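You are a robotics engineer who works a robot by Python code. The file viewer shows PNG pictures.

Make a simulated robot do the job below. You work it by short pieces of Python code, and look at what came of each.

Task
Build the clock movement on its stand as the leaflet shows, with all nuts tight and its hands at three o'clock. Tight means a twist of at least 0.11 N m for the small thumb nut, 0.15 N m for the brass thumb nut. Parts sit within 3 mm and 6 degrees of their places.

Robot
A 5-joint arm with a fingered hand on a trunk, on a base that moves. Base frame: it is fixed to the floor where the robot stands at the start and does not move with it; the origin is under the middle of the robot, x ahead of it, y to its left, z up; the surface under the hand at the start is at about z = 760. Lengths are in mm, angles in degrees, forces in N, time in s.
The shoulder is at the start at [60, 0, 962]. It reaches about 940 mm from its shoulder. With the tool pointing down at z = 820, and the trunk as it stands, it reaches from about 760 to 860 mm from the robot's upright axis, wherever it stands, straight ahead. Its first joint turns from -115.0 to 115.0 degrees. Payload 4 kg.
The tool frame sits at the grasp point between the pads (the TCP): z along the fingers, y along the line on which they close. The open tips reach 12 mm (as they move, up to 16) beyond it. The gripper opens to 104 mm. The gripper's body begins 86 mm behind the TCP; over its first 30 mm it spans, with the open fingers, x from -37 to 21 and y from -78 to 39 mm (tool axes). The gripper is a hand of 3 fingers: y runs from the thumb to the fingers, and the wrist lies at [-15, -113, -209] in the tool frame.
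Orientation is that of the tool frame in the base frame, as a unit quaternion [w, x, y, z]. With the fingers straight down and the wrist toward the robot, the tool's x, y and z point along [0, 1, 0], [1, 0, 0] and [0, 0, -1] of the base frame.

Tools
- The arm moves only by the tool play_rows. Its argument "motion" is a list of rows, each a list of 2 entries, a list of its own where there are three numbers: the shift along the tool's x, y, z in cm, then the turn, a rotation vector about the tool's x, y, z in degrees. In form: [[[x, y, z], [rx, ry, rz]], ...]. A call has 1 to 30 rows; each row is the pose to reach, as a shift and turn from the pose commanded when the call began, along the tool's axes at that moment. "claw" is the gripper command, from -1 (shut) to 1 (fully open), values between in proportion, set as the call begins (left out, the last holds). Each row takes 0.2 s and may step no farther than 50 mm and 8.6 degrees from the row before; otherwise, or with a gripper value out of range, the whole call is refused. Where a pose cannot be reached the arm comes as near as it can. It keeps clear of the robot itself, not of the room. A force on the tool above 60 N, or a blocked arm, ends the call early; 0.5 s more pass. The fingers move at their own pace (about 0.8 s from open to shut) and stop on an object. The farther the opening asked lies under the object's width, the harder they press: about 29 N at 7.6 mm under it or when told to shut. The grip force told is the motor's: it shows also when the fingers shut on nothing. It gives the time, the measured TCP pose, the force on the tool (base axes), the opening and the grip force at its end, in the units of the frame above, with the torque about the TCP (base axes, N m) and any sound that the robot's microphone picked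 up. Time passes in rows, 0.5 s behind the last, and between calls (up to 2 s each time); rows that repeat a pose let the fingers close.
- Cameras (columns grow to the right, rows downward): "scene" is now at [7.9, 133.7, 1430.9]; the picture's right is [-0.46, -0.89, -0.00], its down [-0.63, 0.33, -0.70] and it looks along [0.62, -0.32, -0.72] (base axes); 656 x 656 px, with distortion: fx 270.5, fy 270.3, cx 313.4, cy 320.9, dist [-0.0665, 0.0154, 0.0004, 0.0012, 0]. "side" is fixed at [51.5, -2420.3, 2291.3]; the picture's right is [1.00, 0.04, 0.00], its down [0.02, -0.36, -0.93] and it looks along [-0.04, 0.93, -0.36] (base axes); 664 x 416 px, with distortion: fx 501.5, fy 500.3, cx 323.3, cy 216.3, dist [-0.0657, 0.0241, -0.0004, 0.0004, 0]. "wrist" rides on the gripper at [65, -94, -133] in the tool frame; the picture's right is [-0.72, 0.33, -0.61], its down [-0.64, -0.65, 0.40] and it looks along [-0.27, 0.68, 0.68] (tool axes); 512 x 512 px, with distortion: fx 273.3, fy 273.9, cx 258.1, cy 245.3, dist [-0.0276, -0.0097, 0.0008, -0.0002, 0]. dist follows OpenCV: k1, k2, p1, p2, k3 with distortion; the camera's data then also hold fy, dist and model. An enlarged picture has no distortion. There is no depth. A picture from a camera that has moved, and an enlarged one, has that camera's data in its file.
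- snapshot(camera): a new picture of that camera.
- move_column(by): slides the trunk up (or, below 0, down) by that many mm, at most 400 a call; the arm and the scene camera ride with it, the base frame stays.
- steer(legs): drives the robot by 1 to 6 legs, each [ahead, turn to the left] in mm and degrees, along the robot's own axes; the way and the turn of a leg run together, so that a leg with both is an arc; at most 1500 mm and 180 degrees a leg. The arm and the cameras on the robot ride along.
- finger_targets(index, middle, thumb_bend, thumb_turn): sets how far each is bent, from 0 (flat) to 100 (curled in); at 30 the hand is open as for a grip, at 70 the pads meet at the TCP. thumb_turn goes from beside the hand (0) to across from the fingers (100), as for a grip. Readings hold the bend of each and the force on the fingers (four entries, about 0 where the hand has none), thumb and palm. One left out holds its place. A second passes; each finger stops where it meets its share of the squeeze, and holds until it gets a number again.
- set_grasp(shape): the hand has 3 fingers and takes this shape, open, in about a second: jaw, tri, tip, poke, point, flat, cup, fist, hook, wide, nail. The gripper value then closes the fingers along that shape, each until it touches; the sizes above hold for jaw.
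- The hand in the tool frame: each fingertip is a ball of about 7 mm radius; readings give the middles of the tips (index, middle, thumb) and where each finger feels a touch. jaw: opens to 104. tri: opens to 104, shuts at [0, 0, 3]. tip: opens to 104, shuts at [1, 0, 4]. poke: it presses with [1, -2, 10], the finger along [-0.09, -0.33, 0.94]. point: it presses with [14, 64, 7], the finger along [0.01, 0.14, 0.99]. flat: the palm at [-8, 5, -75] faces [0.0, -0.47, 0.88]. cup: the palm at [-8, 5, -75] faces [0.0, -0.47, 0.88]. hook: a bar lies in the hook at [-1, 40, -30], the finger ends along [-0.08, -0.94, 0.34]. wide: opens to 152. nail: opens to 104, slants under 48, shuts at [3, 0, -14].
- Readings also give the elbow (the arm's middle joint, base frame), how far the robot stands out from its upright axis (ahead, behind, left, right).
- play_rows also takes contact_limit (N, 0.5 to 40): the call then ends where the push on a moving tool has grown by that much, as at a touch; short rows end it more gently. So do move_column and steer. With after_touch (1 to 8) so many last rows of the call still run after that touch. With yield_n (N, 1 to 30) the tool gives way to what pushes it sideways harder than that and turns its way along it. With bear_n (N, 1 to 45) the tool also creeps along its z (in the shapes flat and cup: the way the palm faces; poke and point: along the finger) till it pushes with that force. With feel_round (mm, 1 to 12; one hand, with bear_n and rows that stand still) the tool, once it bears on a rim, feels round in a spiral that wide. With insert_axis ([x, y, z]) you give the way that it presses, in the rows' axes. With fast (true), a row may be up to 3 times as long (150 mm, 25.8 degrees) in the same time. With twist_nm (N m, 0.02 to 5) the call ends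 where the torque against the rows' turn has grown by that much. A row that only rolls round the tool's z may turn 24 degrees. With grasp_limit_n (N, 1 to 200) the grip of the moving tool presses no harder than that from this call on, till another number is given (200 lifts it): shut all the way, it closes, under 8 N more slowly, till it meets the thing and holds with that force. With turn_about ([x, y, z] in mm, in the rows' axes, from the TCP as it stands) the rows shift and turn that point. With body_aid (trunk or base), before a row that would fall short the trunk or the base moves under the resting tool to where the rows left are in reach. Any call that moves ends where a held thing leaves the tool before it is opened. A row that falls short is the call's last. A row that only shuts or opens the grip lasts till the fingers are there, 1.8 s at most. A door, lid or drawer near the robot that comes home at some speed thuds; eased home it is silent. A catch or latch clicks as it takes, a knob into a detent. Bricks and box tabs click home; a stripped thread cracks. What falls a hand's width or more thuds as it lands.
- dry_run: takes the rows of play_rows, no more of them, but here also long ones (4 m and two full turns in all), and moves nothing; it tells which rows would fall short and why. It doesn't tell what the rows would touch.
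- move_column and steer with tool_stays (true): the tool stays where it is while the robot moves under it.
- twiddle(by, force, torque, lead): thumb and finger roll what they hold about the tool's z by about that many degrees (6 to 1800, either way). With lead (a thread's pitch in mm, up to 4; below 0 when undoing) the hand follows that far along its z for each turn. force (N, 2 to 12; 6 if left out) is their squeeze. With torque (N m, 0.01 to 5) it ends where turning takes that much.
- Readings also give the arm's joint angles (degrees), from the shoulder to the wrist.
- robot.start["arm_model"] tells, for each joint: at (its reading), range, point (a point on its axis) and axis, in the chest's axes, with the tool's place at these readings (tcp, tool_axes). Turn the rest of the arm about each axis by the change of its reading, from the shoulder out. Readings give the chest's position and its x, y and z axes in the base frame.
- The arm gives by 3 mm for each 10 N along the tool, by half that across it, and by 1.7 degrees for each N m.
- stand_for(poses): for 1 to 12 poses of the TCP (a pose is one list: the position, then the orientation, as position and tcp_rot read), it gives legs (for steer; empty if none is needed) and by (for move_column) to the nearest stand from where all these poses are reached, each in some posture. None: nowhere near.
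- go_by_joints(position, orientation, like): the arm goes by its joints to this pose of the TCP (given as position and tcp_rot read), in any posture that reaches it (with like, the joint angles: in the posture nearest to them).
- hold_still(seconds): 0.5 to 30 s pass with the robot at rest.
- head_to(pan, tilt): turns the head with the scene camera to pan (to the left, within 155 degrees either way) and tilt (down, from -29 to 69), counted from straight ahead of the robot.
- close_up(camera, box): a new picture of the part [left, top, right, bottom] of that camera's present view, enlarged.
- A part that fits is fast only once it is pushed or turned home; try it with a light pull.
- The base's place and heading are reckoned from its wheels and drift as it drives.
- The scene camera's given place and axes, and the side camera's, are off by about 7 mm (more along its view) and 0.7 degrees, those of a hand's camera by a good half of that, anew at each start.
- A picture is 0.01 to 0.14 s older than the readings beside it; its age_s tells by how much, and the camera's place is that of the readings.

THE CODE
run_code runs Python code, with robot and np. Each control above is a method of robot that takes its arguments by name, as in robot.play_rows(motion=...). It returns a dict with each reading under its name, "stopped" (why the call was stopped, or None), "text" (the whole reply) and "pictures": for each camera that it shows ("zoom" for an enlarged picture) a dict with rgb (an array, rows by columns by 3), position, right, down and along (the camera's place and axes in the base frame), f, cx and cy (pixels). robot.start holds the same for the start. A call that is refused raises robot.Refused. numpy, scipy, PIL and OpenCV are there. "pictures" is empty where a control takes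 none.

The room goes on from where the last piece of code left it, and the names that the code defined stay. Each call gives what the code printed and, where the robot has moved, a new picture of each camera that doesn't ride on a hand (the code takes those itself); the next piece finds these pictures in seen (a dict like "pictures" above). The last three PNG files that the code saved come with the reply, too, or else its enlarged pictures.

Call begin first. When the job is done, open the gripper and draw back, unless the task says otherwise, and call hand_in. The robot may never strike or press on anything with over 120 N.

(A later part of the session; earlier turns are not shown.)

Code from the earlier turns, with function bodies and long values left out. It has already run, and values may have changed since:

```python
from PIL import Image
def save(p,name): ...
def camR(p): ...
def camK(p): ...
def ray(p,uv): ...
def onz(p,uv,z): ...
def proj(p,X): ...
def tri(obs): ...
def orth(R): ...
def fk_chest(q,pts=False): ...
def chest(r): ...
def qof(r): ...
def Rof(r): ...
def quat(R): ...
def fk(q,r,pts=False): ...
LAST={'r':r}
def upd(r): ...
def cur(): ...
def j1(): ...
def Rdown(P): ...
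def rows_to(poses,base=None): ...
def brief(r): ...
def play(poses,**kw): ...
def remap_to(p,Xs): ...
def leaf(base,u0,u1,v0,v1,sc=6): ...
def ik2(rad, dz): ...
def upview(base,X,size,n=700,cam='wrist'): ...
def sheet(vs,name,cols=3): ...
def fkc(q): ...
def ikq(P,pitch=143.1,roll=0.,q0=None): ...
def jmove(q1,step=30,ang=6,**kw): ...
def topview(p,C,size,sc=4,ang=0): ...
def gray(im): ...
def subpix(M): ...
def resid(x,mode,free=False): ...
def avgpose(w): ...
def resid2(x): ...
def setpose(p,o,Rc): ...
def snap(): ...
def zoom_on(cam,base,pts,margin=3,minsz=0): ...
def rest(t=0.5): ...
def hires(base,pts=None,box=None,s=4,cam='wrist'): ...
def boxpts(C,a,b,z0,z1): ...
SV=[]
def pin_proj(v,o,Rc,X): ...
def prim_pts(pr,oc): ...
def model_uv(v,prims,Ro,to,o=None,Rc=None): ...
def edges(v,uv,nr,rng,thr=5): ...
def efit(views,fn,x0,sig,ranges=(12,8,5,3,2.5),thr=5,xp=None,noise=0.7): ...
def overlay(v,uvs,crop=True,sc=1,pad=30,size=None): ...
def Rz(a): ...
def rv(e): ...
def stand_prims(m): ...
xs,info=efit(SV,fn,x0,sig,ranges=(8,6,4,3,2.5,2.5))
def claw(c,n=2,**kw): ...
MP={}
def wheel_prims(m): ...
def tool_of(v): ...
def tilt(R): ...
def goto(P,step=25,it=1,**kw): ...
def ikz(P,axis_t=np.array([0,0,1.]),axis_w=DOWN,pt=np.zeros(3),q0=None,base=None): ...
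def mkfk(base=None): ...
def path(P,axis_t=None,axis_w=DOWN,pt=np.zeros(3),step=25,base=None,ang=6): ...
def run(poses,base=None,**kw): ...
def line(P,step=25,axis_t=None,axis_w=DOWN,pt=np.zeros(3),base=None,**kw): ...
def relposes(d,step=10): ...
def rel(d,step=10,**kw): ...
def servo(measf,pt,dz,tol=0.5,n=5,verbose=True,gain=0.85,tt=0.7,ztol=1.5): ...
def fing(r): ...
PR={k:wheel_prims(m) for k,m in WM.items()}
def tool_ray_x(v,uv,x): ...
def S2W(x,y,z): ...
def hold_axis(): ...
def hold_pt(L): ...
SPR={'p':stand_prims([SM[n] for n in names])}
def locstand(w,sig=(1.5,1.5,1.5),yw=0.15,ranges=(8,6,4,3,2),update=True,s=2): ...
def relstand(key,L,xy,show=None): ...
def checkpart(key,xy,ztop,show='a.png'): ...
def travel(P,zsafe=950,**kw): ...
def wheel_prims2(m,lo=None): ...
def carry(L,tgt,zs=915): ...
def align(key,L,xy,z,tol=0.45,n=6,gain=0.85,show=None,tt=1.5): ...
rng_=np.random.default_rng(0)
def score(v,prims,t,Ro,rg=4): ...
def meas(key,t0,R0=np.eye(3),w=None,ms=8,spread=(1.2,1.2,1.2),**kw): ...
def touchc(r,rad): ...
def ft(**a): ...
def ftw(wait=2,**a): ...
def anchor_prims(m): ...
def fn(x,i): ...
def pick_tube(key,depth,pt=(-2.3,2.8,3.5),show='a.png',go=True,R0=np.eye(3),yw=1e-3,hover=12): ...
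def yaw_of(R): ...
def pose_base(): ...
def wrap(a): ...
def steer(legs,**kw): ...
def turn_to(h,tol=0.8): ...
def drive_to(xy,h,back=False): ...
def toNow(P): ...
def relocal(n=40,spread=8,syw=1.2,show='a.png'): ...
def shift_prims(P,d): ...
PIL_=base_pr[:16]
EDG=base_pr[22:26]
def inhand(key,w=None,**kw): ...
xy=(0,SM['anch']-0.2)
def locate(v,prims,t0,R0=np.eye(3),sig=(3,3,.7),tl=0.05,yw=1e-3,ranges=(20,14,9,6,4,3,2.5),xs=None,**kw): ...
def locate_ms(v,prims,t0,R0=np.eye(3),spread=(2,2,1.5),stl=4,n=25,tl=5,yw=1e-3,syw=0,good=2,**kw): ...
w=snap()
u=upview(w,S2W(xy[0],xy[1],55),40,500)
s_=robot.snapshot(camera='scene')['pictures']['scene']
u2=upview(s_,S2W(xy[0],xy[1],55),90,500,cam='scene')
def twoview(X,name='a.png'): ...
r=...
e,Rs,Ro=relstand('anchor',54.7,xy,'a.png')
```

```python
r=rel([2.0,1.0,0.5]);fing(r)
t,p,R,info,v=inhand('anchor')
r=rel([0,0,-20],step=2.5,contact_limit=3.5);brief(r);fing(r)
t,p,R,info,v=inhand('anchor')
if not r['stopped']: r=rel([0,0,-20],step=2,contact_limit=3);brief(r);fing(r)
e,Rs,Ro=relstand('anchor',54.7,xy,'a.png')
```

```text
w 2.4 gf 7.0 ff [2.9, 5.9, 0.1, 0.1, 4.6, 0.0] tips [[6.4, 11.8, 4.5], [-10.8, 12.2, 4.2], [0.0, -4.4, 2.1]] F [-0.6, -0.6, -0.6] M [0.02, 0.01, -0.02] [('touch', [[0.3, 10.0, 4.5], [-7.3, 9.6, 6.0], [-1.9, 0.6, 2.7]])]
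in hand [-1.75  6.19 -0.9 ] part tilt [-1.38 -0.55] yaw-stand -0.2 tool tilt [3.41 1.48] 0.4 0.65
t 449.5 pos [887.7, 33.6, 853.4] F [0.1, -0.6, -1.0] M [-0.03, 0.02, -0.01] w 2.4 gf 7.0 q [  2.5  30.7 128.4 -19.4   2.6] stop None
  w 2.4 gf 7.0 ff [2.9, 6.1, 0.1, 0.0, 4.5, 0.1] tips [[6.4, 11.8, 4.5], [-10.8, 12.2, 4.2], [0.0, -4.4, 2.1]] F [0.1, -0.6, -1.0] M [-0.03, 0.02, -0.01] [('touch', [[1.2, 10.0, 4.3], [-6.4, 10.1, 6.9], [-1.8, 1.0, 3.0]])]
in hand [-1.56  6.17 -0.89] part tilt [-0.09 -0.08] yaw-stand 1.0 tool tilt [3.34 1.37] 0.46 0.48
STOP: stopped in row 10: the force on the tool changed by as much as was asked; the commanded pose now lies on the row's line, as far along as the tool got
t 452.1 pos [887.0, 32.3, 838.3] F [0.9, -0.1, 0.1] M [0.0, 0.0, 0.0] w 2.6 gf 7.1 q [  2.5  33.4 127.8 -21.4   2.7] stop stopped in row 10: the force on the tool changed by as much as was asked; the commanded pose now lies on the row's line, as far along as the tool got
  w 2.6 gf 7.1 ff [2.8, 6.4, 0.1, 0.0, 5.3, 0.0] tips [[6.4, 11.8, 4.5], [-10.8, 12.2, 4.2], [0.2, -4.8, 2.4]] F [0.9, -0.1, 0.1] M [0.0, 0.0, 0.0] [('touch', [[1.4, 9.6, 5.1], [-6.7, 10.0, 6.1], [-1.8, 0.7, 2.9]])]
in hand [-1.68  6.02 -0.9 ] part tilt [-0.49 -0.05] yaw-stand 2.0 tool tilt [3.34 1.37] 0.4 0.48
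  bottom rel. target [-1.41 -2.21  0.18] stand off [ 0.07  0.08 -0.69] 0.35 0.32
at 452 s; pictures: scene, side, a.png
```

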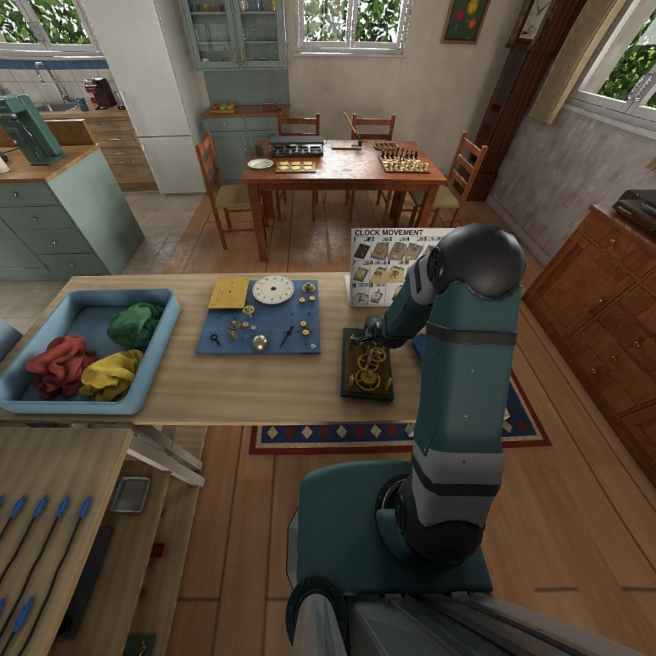

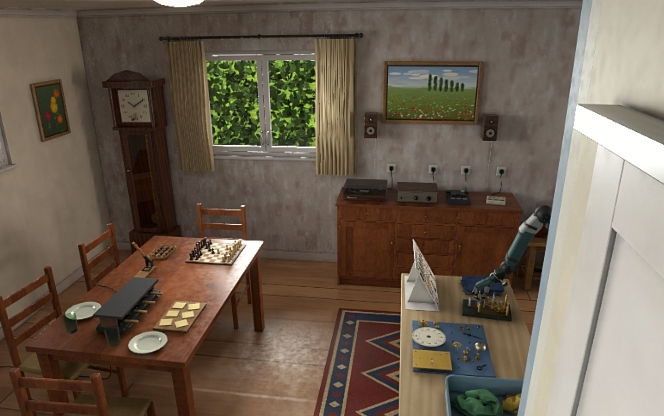

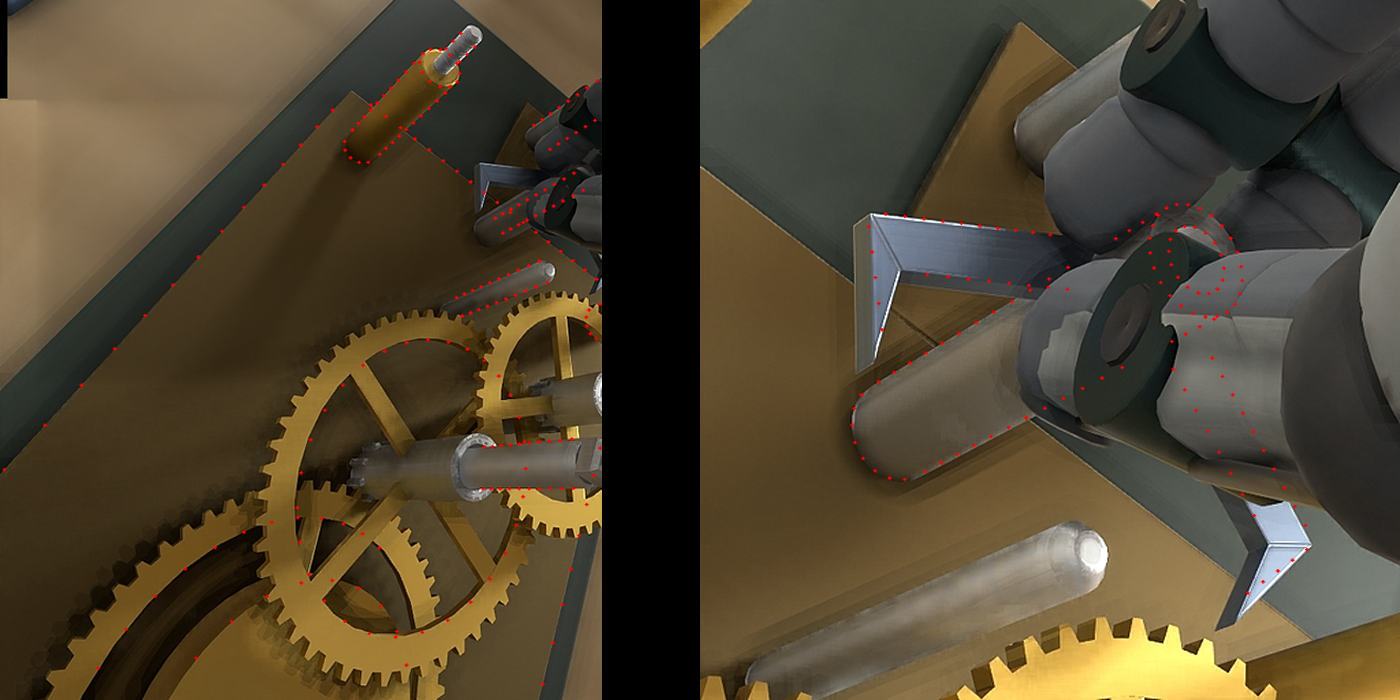

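```python
r=ft(thumb_bend=68.5);r=ft(index=64.5,middle=64.5,thumb_bend=66)
r=rel([0,0,20],step=4,contact_limit=3);r=rel([0,0,60],step=10);r=line(cur()[0]+[45,25,10])
for i in range(len(SV)):
    e_=xs[24+6*i:30+6*i]
    if not SV[i].get('fixed'): setpose(SV[i],SV[i]['position']+e_[:3],rv(e_[3:])@camR(SV[i]));SV[i]['fixed']=True
pts={'anchor':{0:(506,321),2:(447,270),3:(650,338)},'escape':{0:(488,418),2:(443,342),3:(657,413)},'third':{0:(569,487),2:(503,407)},'centre':{0:(501,580),2:(544,410),3:(812,431)},'barrel':{0:(435,725),2:(428,601),3:(690,722)},'bell':{0:(543,172),2:(473,162),3:(664,223)},
'FL':{0:(322,271),2:(350,194),3:(521,226)},'NL':{0:(180,870),2:(279,677),3:(488,831)}}
for k,v_ in pts.items():
    X,e=tri([(SV[i],uv) for i,uv in v_.items()]);print(k,Rz(xs[3]).T@(X-xs[:3])*1.0035,e)
w=snap();ts,Rs,i2,v2=locstand(w)
t,p,R,info,v=meas('anchor',ts+Rs@[0,78.5,55.4],Rs,w=w,sig=(2,2,1),tl=1,yw=8,syw=4,ms=16);print(Rs.T@(t-ts),wrap(yaw_of(info['Ro'])-yaw_of(Rs)),info['inl'],i2['inl'])
sheet([overlay(v2,i2['uv'],size=700),overlay(v,info['uv'],crop=False,size=700)],'a.png',2)
```

```text
{'thumb_bend': 68.5} [67.0, 65.0, 71.0, 100.0]
  w 2.8 gf 2.6 ff [3.1, 2.2, 0.1, 0.0, 0.5, 0.0] tips [[5.0, 10.9, 4.0], [-11.2, 13.6, 4.9], [-0.2, -7.0, 3.1]] F [-1.2, -1.1, 0.2] M [0.01, 0.02, 0.03] [('touch', [[0.9, 8.7, 3.8], [-6.7, 9.9, 4.4], [-0.4, -1.0, 5.1]])]
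{'index': 64.5, 'middle': 64.5, 'thumb_bend': 66} [63.0, 63.0, 67.0, 100.0]
  w 12.7 gf 0.3 ff [0.0, 0.1, 0.0, 0.1, 1.1, 0.0] tips [[4.9, 14.2, 4.8], [-11.2, 16.4, 4.9], [-1.0, -12.3, 4.1]] F [-1.1, 0.2, 1.4] M [-0.02, 0.0, -0.05] [('touch', [None, None, [-2.1, -24.7, -1.5]])]
anchor [-0.71 78.46 53.98] [0.06, 0.05, 0.11]
escape [-0.77 46.12 54.34] [0.03, 0.23, 0.24]
third [28.61 28.66 54.26] [0.13, 0.13]
centre [  0.37  -0.01 109.17] [0.11, 0.09, 0.06]
barrel [  0.17 -45.99  54.6 ] [0.07, 0.05, 0.04]
bell [  0.29 126.61  66.35] [0.05, 0.15, 0.12]
FL [-54.9   75.51  73.25] [0.02, 0.05, 0.05]
NL [-55.16 -75.27  75.31] [0.13, 0.08, 0.15]
[-1.19 75.55 57.11] 12.679645795892498 0.87 0.75
at 459 s; pictures: scene, side, a.png
```

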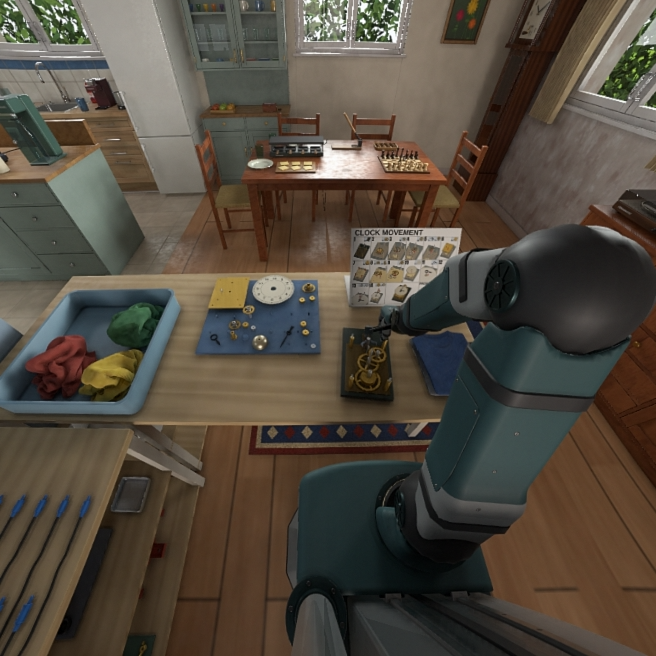

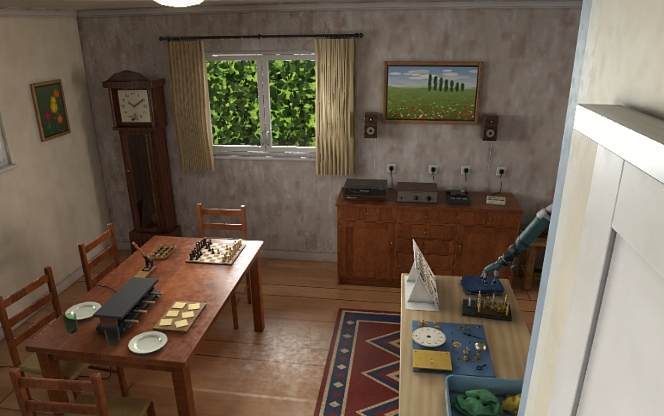

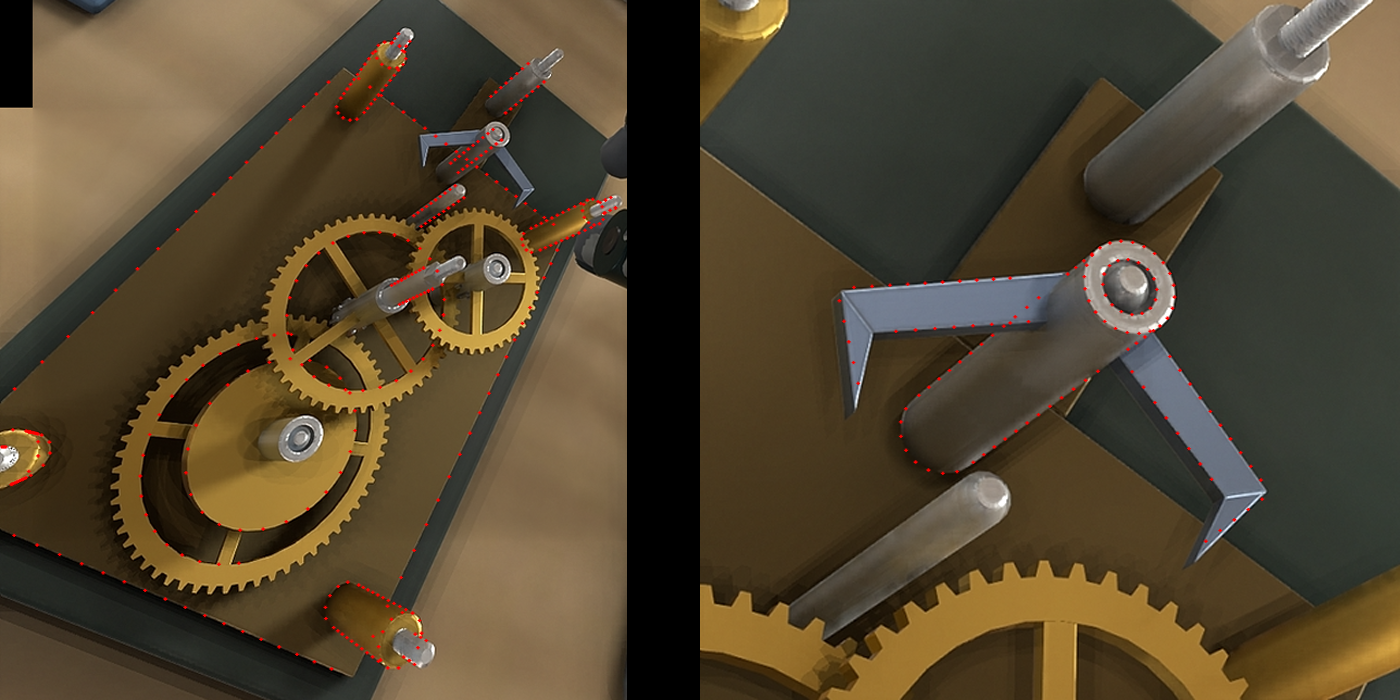

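```python
ESC=(-0.85,46.0);ANC=(-0.85,78.2);THD=(28.5,28.6)
SPR['p']=PIL_+EDG+[('cyl',0.1,126.4,6,4,45,8),('cyl',*ESC,2.97,20,50,8),('cyl',0,0,3.47,57,86,10),('circ',0,-46,54.7-31,23.9,24),('near',0,-46,54.7-47.9,33.7,20,90),('circ',0,0,31.3,27.7,30),('circ',*THD,37.8,21.84,24)]
r=upd(robot.set_grasp(shape='poke'));r=rest(1);fing(r)
def anchor_yaw(show=None,y0=5):
    w=snap();ts,Rs,i2,v2=locstand(w)
    t,p,R,info,v=meas('anchor',ts+Rs@[ANC[0]-.3,ANC[1]-1,56],Rs@Rz(y0),w=w,sig=(2,2,1.5),tl=.3,yw=10,syw=6,ms=16);a=wrap(yaw_of(info['Ro'])-yaw_of(Rs))
    tip=Rs.T@(p+R@np.array(LAST['r']['fingertips'][0])-ts)
    print('anchor yaw %.1f'%a,Rs.T@(t-ts),info['inl'],i2['inl'],'index tip',tip)
    if show: Image.fromarray(overlay(v,info['uv'],crop=False,size=600)).save(show)
    return a,tip,Rs
pt=np.array(r['fingertips'][0])
r=line(S2W(24,92,125),pt=pt);r=line(S2W(24,92,62),pt=pt,step=10,contact_limit=3);a,tip,Rs=anchor_yaw(y0=12)
r=rel(Rs@(np.array([24,90,44])-tip),step=4,contact_limit=3);a,tip,Rs=anchor_yaw('a.png',y0=12);fing(r)
```

```text
w 0.0 gf 0.1 ff [0.1, 0.0, 0.0, 0.1, 0.0, 0.1] tips [[1.8, -0.4, 2.2], [-9.1, -4.1, -47.2], [6.7, -4.2, -41.0]] F [0.9, -0.2, 0.2] M [0.02, 0.0, 0.0] []
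anchor yaw 13.0 [-1.4  75.86 57.1 ] 0.76 0.29 index tip [25.08 96.36 61.16]
anchor yaw 13.0 [-1.33 75.92 56.52] 0.79 0.27 index tip [24.39 90.77 43.55]
  w 0.0 gf 0.0 ff [0.1, 0.1, 0.0, 0.0, 0.1, 0.0] tips [[1.5, 1.4, 3.0], [-9.1, -4.1, -47.2], [6.6, -2.9, -41.6]] F [-0.2, -0.1, -0.2] M [-0.01, 0.0, 0.03] []
at 467 s; pictures: scene, side, a.png
```

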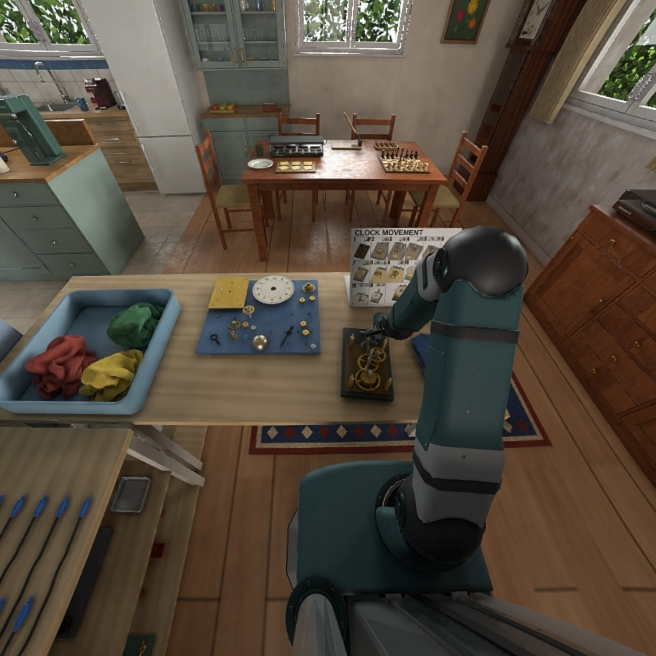

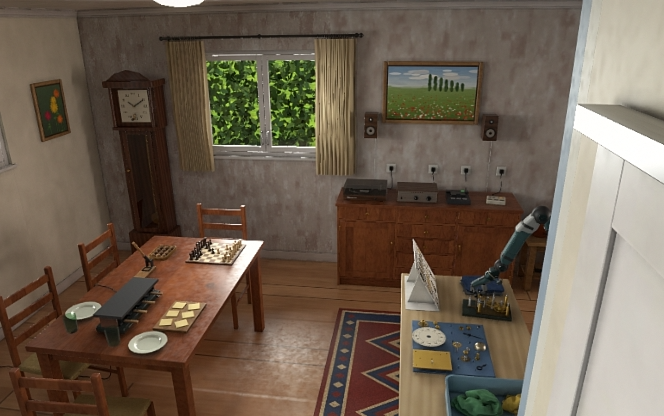

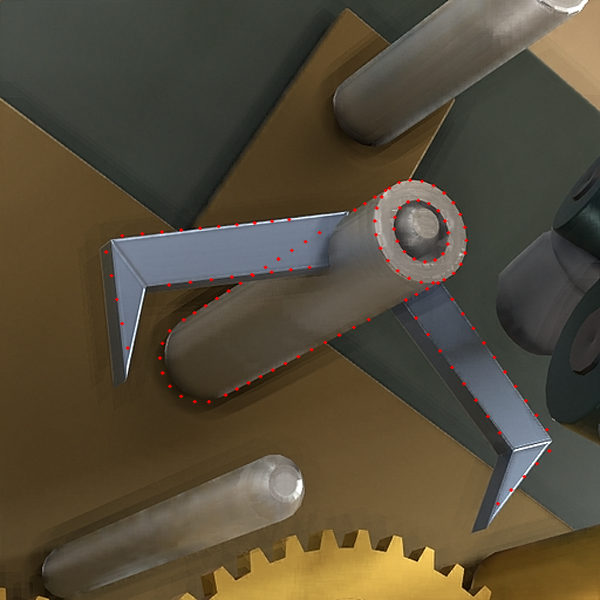

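```python
r=rel(Rs@np.array([0,-8,0]),step=1.5,contact_limit=2.5);a,tip,Rs=anchor_yaw(y0=10)
for k in range(6):
    if a<1.5 or r['stopped']: break
    d=min(3,max(0.6,a*0.43*0.75));r=rel(Rs@np.array([0,-d,0]),step=0.8,contact_limit=2.5);a,tip,Rs=anchor_yaw(y0=a-d*2)
r=rel(Rs@np.array([1,6,0]),step=3);r=rel([0,0,80],step=10);r=rel([30,0,10]);a,tip,Rs=anchor_yaw('a.png',y0=0)
```

```text
anchor yaw 11.7 [-1.63 75.57 56.55] 0.76 0.27 index tip [23.41 83.04 42.78]
anchor yaw 6.0 [-1.78 75.56 56.41] 0.79 0.27 index tip [23.56 80.84 42.52]
anchor yaw 0.3 [-1.57 75.68 56.19] 0.75 0.27 index tip [23.84 78.73 42.  ]
anchor yaw -1.0 [-1.83 74.99 58.37] 0.81 0.57 index tip [ 26.8   54.04 131.89]
at 475 s; pictures: scene, side, a.png
```

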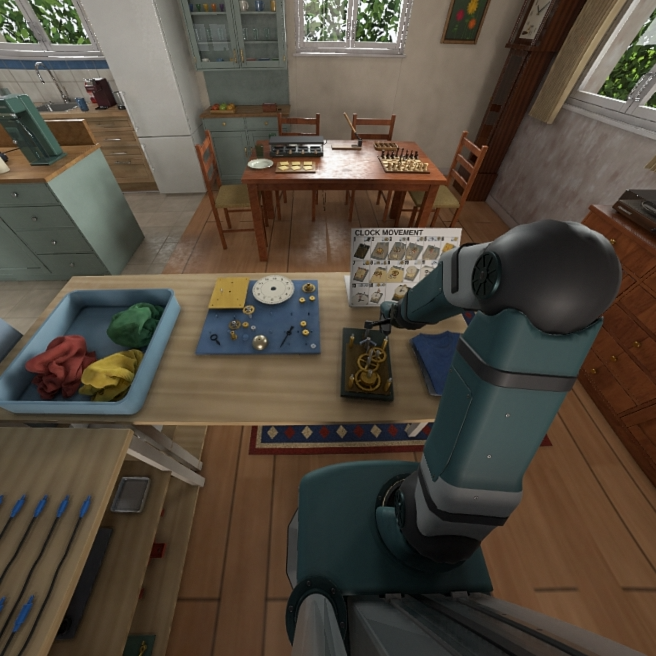

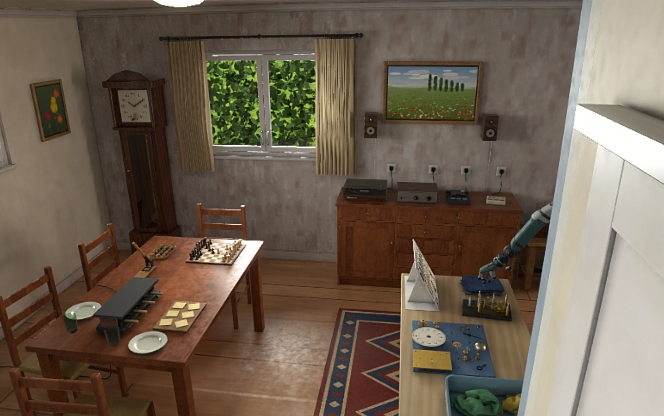

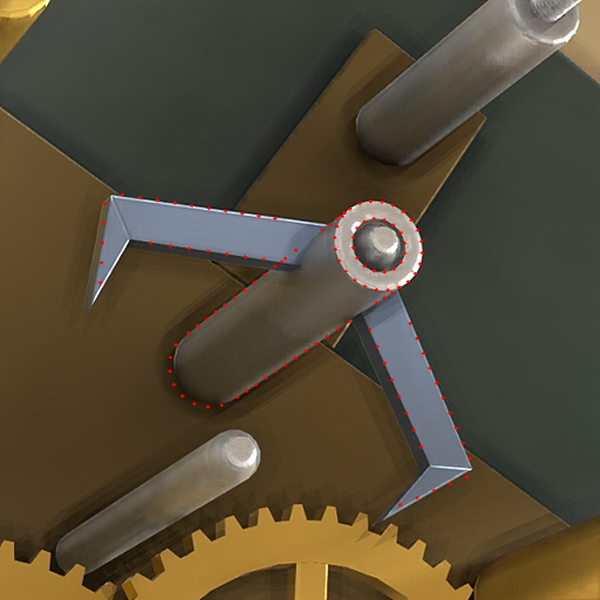

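```python
r=line([900,-150,960],step=30)
r=upd(robot.set_grasp(shape='jaw'));r=claw(-0.6,5);r=ftw(1,index=65,middle=65,thumb_bend=64,thumb_turn=100)
travel(MP['escape']+[0,0,40])
t,p,R,info,v=meas('escape',MP['escape'],sig=(5,5,1),ms=25,spread=(3,3,.5));print(t-MP['escape'],info['inl']);MP['escape']=t
pick_tube('escape',1.6,pt=(-2.0,3.6,3.5),go=False);fing(rest())
```

```text
{'index': 65, 'middle': 65, 'thumb_bend': 64, 'thumb_turn': 100} [65.0, 65.0, 64.0, 100.0] [[6.1, 12.4, 4.2], [-11.0, 13.5, 3.3], [-0.1, -15.9, 3.1]] d_i 29.0 d_m 31.4
[0.81 0.37 0.58] 0.76
 err [  4.36  -0.16 -22.66] tilt [ 0.02 -0.13] 0.77
 err [-1.01  0.36 -1.38] tilt [-0.01 -0.04] 0.61
 err [-0.47  0.79 -1.04] tilt [-0.01 -0.  ] 0.57
 err [ 0.66  0.44 -0.71] tilt [0.02 0.05] 0.56
 err [ 0.83 -0.11  1.11] tilt [-0.04 -0.04] 0.61
 err [ 0.66 -0.77 -1.37] tilt [ 0.04 -0.04] 0.53
 err [ 0.22 -0.51 -0.99] tilt [0.07 0.04] 0.54
 err [-2.89 -0.24 -4.7 ] tilt [0.05 0.04] 0.3
STOP: stopped in row 1: the held thing left the tool; the commanded pose is now the measured one
 err [-0.5  -0.71 -1.  ] tilt [0.09 0.12] 0.56
[-1.65  4.4   2.91]
  w 14.4 gf 0.8 ff [0.5, 0.1, 0.0, 0.0, 0.1, 0.0] tips [[4.2, 13.3, 3.3], [-11.2, 13.9, 2.4], [-0.1, -15.9, 3.1]] F [-0.4, 0.0, 0.8] M [-0.01, 0.01, -0.01] [('touch', [[8.9, 13.9, 12.4], None, None])]
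at 493 s; pictures: scene, side, a.png
```

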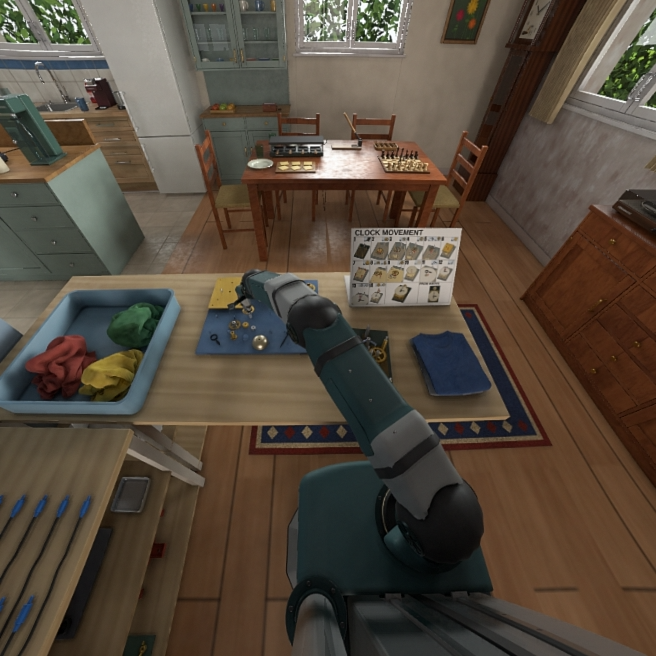

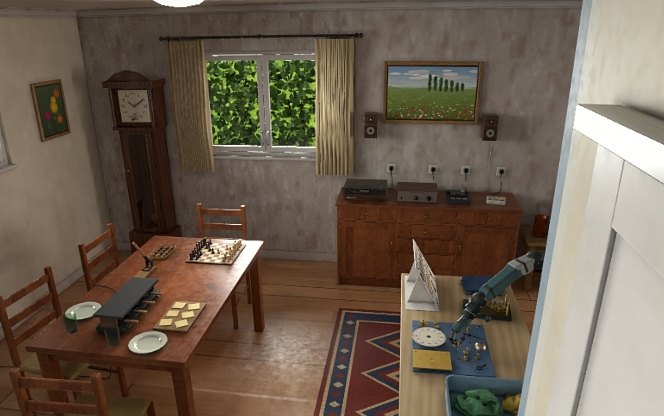

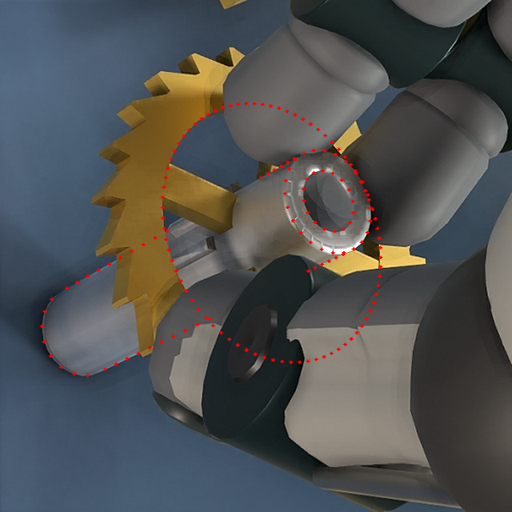

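```python
r=ft(index=68.5,middle=68.5,thumb_bend=69.5)
t,p,R,info,v=inhand('escape')
r=rel([0,0,-1.2],step=0.6,contact_limit=3);fing(r)
r=ft(index=69.5,middle=69.5,thumb_bend=71.5)
t,p,R,info,v=inhand('escape');i1=overlay(v,info['uv'],crop=False)
r=rel([0,0,5],step=2);r=rest(1.5);fing(r)
t,p,R,info,v=inhand('escape');sheet([i1,overlay(v,info['uv'],crop=False)],'a.png',2)
```

```text
{'index': 68.5, 'middle': 68.5, 'thumb_bend': 69.5} [67.0, 68.0, 68.0, 100.0]
  w 6.7 gf 1.4 ff [2.4, 0.8, 0.1, 0.0, 0.2, 0.0] tips [[6.0, 10.6, 3.7], [-12.0, 10.4, 4.5], [-0.7, -9.5, 2.5]] F [0.0, -0.9, 1.2] M [-0.03, 0.0, 0.01] [('touch', [[8.0, 10.3, 10.5], [-6.9, 6.2, 4.6], None])]
in hand [-1.91  2.6   3.12] part tilt [ 2.55 -1.5 ] yaw-stand -84.1 tool tilt [-0.    0.09] 0.34 0.31
STOP: stopped in row 3: the force on the tool changed by as much as was asked; the commanded pose now lies on the row's line, as far along as the tool got
  w 7.2 gf 1.0 ff [1.0, 0.7, 0.1, 0.0, 0.1, 0.0] tips [[7.1, 9.7, 4.0], [-9.6, 8.3, 2.7], [1.8, -12.0, 2.7]] F [-1.1, -0.4, 0.6] M [0.01, -0.02, 0.04] [('touch', [[9.2, 9.5, 10.4], [-5.2, 4.7, 2.7], None])]
{'index': 69.5, 'middle': 69.5, 'thumb_bend': 71.5} [67.0, 67.0, 70.0, 100.0]
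  w 4.8 gf 3.3 ff [1.9, 3.4, 0.1, 0.0, 0.9, 0.1] tips [[6.7, 10.0, 5.1], [-11.0, 10.3, 5.0], [0.7, -9.4, 2.6]] F [-0.8, -0.1, 2.2] M [0.02, 0.03, 0.0] [('touch', [[4.2, 6.7, 5.7], [-9.3, 6.9, 6.7], [-0.3, -2.5, 2.5]])]
in hand [-1.7   3.86  3.93] part tilt [ 0.72 -0.95] yaw-stand -84.1 tool tilt [0.02 0.03] 0.37 0.27
  w 3.6 gf 2.6 ff [0.7, 2.4, 0.0, 0.1, 2.3, 0.0] tips [[6.0, 9.2, 4.0], [-11.6, 12.1, 6.4], [-0.9, -8.6, 1.8]] F [-0.1, 0.6, 0.2] M [-0.01, 0.0, -0.03] [('touch', [[0.6, 6.2, 4.3], [-8.0, 7.9, 5.3], [-3.2, -2.9, 4.0]])]
in hand [-3.07  2.77  4.3 ] part tilt [0.29 0.54] yaw-stand -84.2 tool tilt [-0.    0.02] 0.36 0.27
at 500 s; pictures: scene, side, a.png
```

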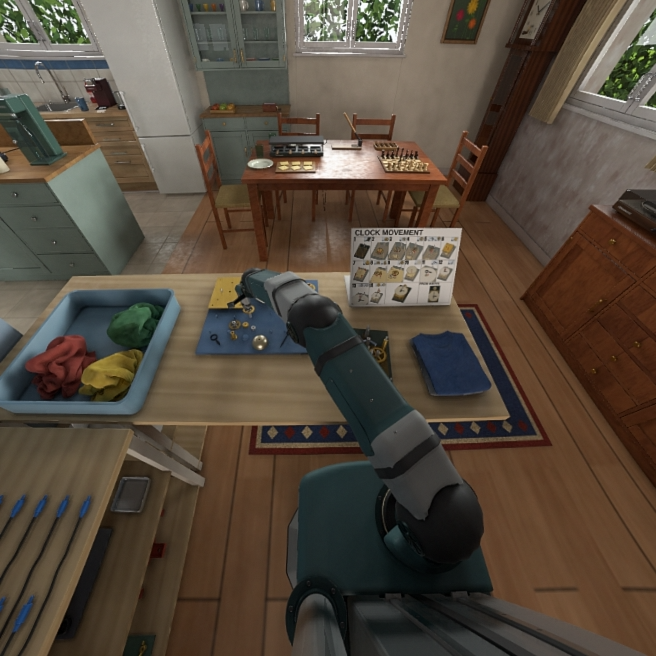

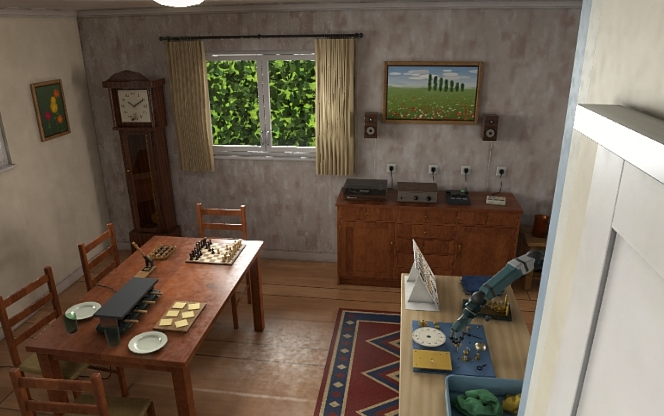

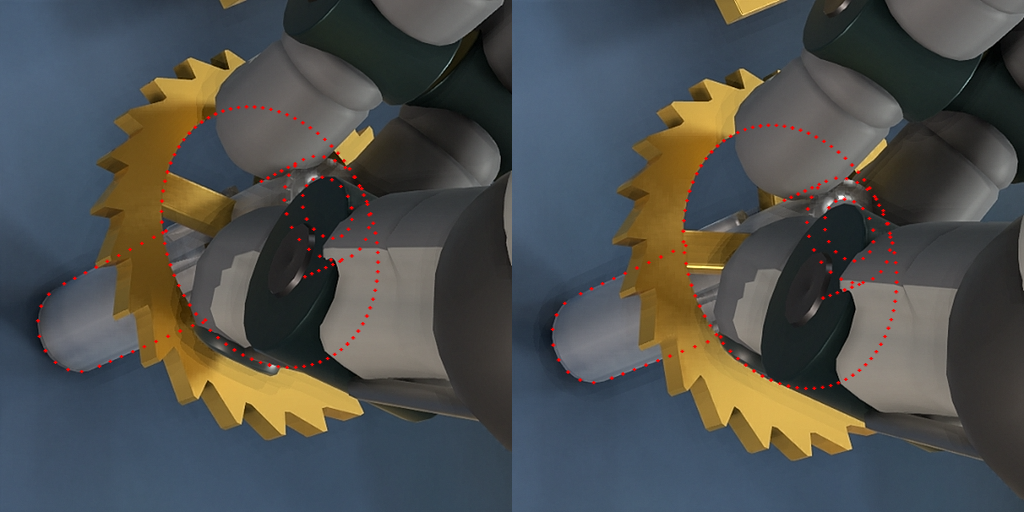

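```python
r=ft(thumb_bend=73)
t,p,R,info,v=inhand('escape');print(t-MP['escape'])
r=rest(10);fing(r)
t,p,R,info,v=inhand('escape');print(t-MP['escape']);Image.fromarray(overlay(v,info['uv'],crop=False)).save('a.png')
```

```text
{'thumb_bend': 73} [70.0, 64.0, 70.0, 100.0]
  w 0.0 gf 3.0 ff [1.0, 1.6, 0.0, 0.1, 2.4, 0.0] tips [[5.4, 6.9, 3.8], [-11.6, 12.1, 6.4], [-0.1, -6.5, 2.9]] F [0.4, -0.1, 2.2] M [0.03, -0.03, 0.0] [('touch', [[1.3, 4.6, 5.7], [-8.7, 7.4, 7.1], [-1.8, -1.7, 7.1]])]
in hand [-4.25  2.28  7.42] part tilt [1.12 2.83] yaw-stand -84.2 tool tilt [0.03 0.02] 0.38 0.17
[ 0.01  3.3  -0.43]
  w 0.0 gf 1.5 ff [1.0, 1.4, 0.1, 0.0, 2.2, 0.1] tips [[5.4, 6.9, 3.8], [-11.6, 12.1, 6.4], [-0.1, -6.5, 2.9]] F [-0.2, -0.7, 2.6] M [0.0, -0.01, 0.01] [('touch', [[0.3, 3.5, 6.6], [-7.8, 6.7, 6.5], [-1.9, -1.4, 6.3]])]
in hand [-4.5   2.57  7.38] part tilt [0.91 2.67] yaw-stand -84.2 tool tilt [0.03 0.03] 0.38 0.22
[-0.21  3.25 -0.6 ]
at 511 s; pictures: scene, side, a.png
```

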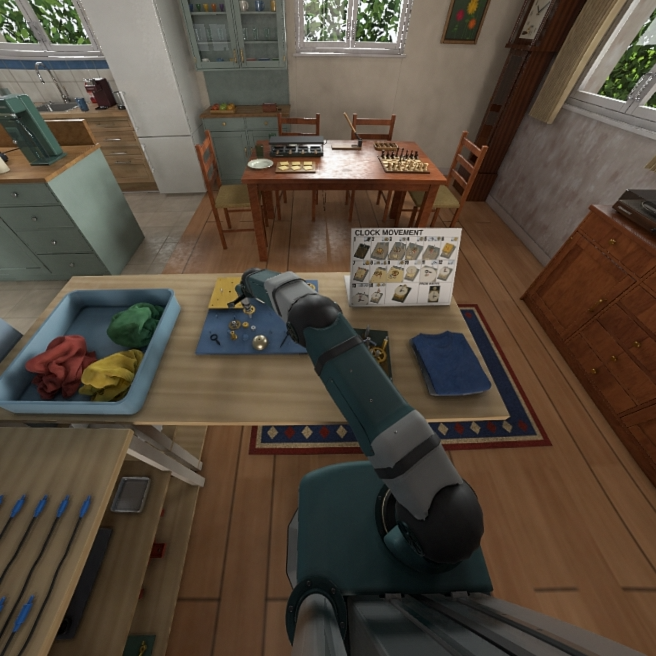

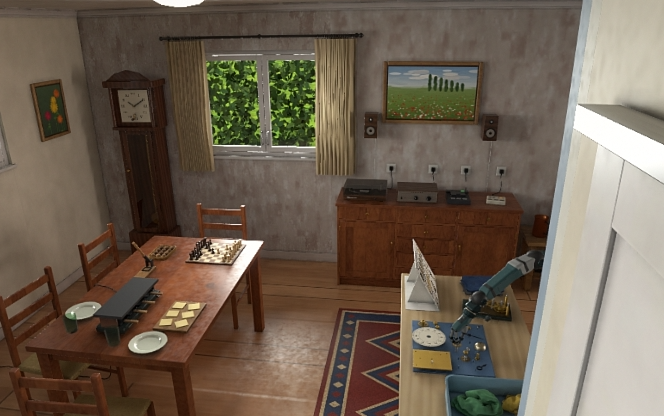

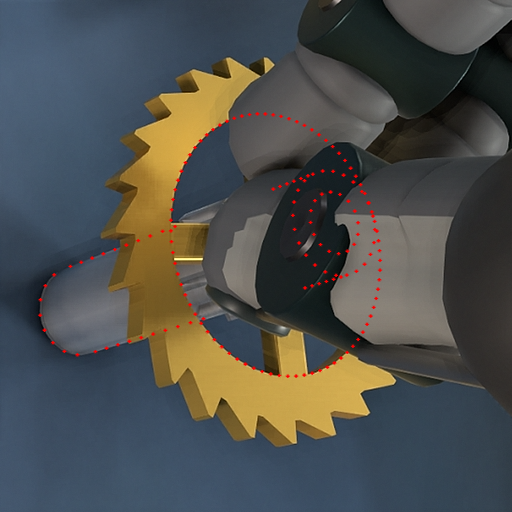

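```python
r=claw(-0.5,3);r=rel([0,0,30],step=6);r=line([880,-120,1010],step=30)
r=upd(robot.set_grasp(shape='tri'));r=claw(0.08,3);fing(r)
drive_to([1440,-255],180)
r=upd(robot.head_to(pan=-10,tilt=50))
r=line([985,20,975],step=25);r=rest();relocal(n=60,spread=10)
```

```text
w 55.1 gf 0.0 ff [0.0, 0.0, 0.1, 0.0, 0.0, 0.0] tips [[8.7, 34.1, 3.7], [-8.7, 35.4, 4.5], [-0.1, -36.0, 3.1]] F [0.4, -1.1, -0.5] M [-0.03, -0.02, 0.0] []
base [1440.2 -251.4  179. ]
coarse [-11.65   0.1   -1.4 ] 0.489520760187645 0.7
stand [948.76  26.6  785.55] 84.41864925141482 0.86 0.26
at 537 s; pictures: scene, side, a.png
```

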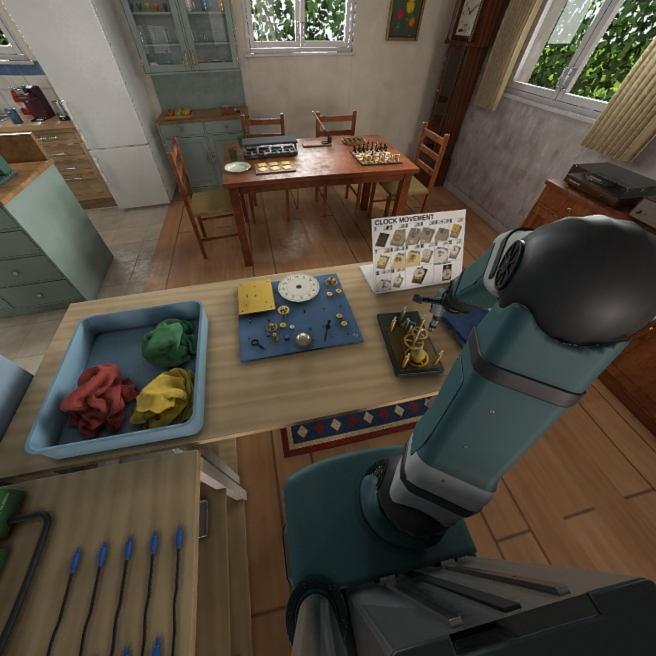

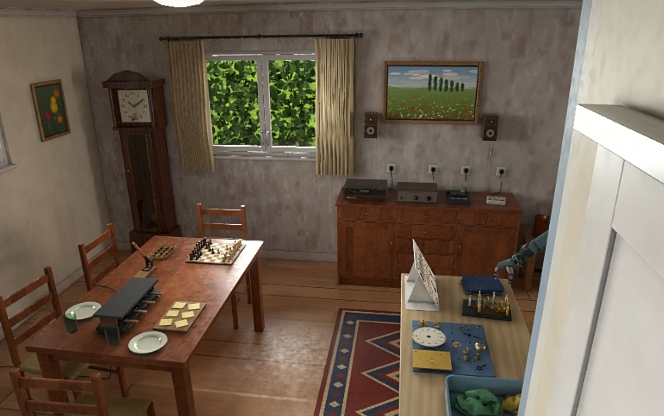

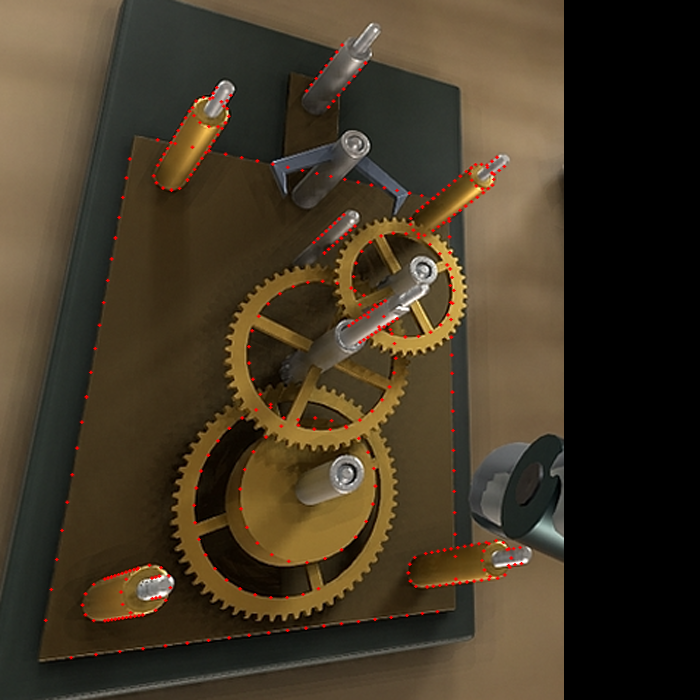

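```python
travel(MP['escape']+[0,0,30])
t,p,R,info,v=meas('escape',MP['escape'],sig=(5,5,1),ms=25,spread=(3,3,.5));print(t-MP['escape'],info['inl']);MP['escape']=t
pick_tube('escape',11.4,pt=(0,0.7,3.6),go=False,hover=6)
r=claw(-1,6,grasp_limit_n=7);fing(r)
t,p,R,info,v=inhand('escape');i1=overlay(v,info['uv'],crop=False)
r=rel([0,0,5],step=2);r=rest(3);fing(r)
t,p,R,info,v=inhand('escape');sheet([i1,overlay(v,info['uv'],crop=False)],'b.png',2)
```

```text
[-0.15 -0.15 -0.83] 0.86
 err [  1.79  -1.39 -21.61] tilt [-0.25  0.09] 0.86
 err [0.9  0.01 0.  ] tilt [-0.21  0.12] 0.86
 err [ 0.58 -0.14  0.21] tilt [-0.13  0.1 ] 0.87
 err [ 0.22  0.51 -3.82] tilt [-0.18  0.15] 0.85
 err [ 0.17 -0.31 -1.12] tilt [-0.21  0.13] 0.84
 err [-0.82  0.06 -0.12] tilt [-0.14  0.13] 0.82
 err [0.37 0.07 0.89] tilt [-0.15  0.12] 0.82
[ 0.03  0.3  -8.69]
  w 19.6 gf 3.4 ff [0.5, 0.3, 0.1, 0.0, 0.9, 0.0] tips [[9.3, 14.7, 3.9], [-9.5, 16.4, 3.8], [0.2, -16.6, 2.6]] F [0.0, 0.1, 0.6] M [-0.06, 0.04, 0.01] [('touch', [None, [-8.9, 21.7, -8.1], [-0.8, -16.5, -11.3]])]
in hand [  1.91  -0.94 -10.58] part tilt [-1.78 -1.05] yaw-stand -84.4 tool tilt [-0.12  0.17] 0.19 0.49
  w 13.5 gf 5.5 ff [0.5, 2.6, 0.0, 0.0, 2.9, 0.1] tips [[9.1, 10.3, 3.1], [-9.2, 11.9, 3.2], [0.0, -13.4, 2.0]] F [0.2, 0.7, 0.0] M [0.0, 0.01, -0.01] [('touch', [[4.5, 16.9, -14.0], [-8.1, 22.5, -10.0], [-2.0, -15.4, -17.0]])]
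in hand [  4.31  -0.83 -11.53] part tilt [-0.91 -0.75] yaw-stand -84.4 tool tilt [-0.17  0.19] 0.21 0.83
at 554 s; pictures: scene, side, a.png, b.png
```

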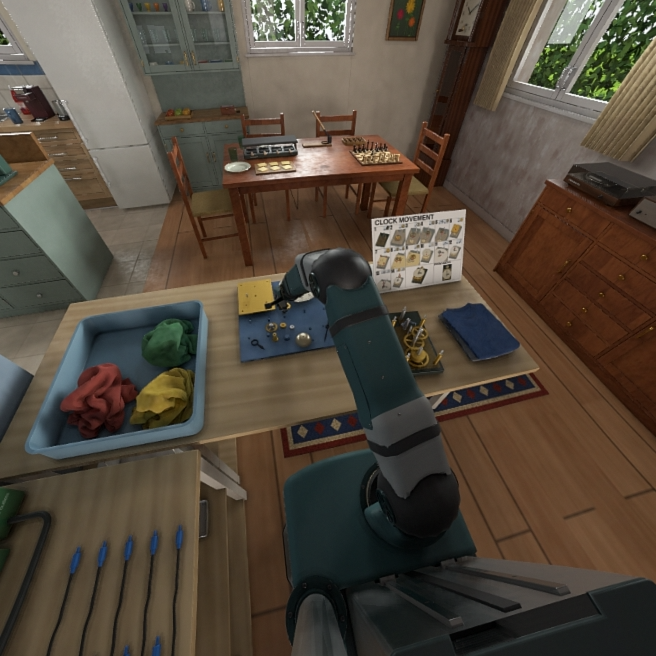

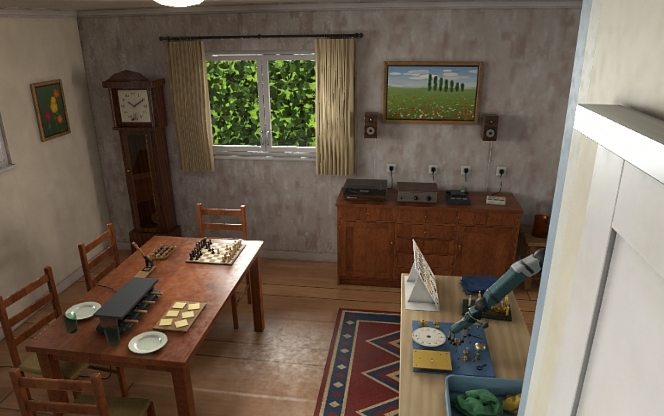

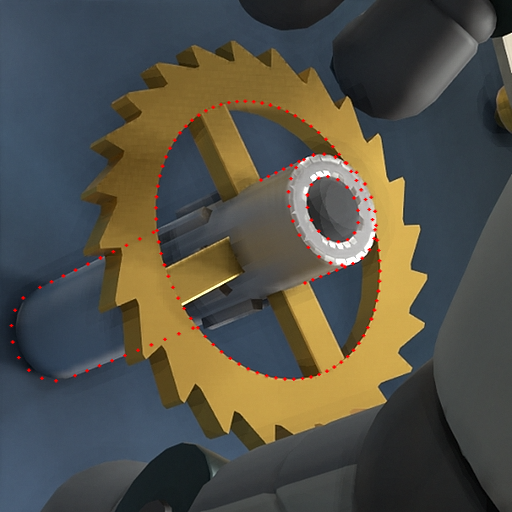

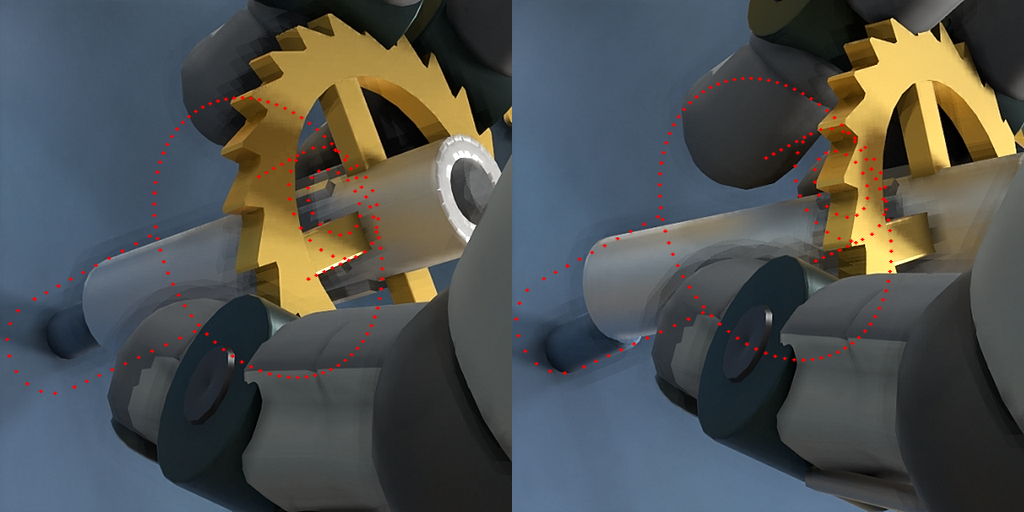

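```python
r=rest(1);fing(r);p,R=cur()
w=snap();v=zoom_on('wrist',w,[p+R@[a,b,c] for a in(-25,20) for b in(-25,28) for c in(-30,35)]);p,R=tool_of(w)
best=None
for k in range(8):
    R0=R@rv([rng_.normal()*6,rng_.normal()*10,0])@np.diag([1,-1,-1.])
    t0=p+R@[-1,3,-14]+R0[:,2]*11.4
    t,Ro,info=locate_ms(v,PR['escape'],t0,R0,spread=(3,3,3),stl=5,n=20,tl=15,sig=(6,6,6))
    print(R.T@(t-p),tilt(Ro),info['score'])
    if best is None or info['score']>best[2]['score']: best=(t,Ro,info)
t,Ro,info=best;print('bottom',t-54.7*Ro[:,2]-MP['escape']+[0,0,54.7])
Image.fromarray(overlay(v,info['uv'],crop=False,size=800)).save('a.png')
```

```text
w 12.6 gf 4.7 ff [0.4, 3.2, 0.1, 0.0, 3.5, 0.0] tips [[9.1, 10.3, 3.1], [-7.7, 11.0, 2.5], [0.3, -13.0, 2.3]] F [0.8, -0.5, -0.8] M [-0.04, 0.0, -0.02] [('touch', [[5.8, 15.8, -15.0], [-7.5, 21.9, -9.9], [-0.7, -16.0, -16.9]])]
[-12.88  21.85  -7.92] [ 3.21 12.57] 0.25
[-11.    20.79  -7.71] [ 4.1 -0.2] 0.27
[ -0.16   1.23 -31.11] [-8.03  6.42] 0.26
[-11.81  21.11  -9.42] [-10.5   13.56] 0.26
[ -8.86  16.02 -13.71] [-15.1    8.45] 0.25
[ -1.09  11.41 -15.07] [-2.55 13.5 ] 0.26
[-13.02  22.01  -7.08] [ 4.67 11.98] 0.26
[-10.84  20.65  -7.98] [3.89 0.05] 0.26
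bottom [-26.28   6.29   2.95]
at 555 s; pictures: scene, side, a.png
```

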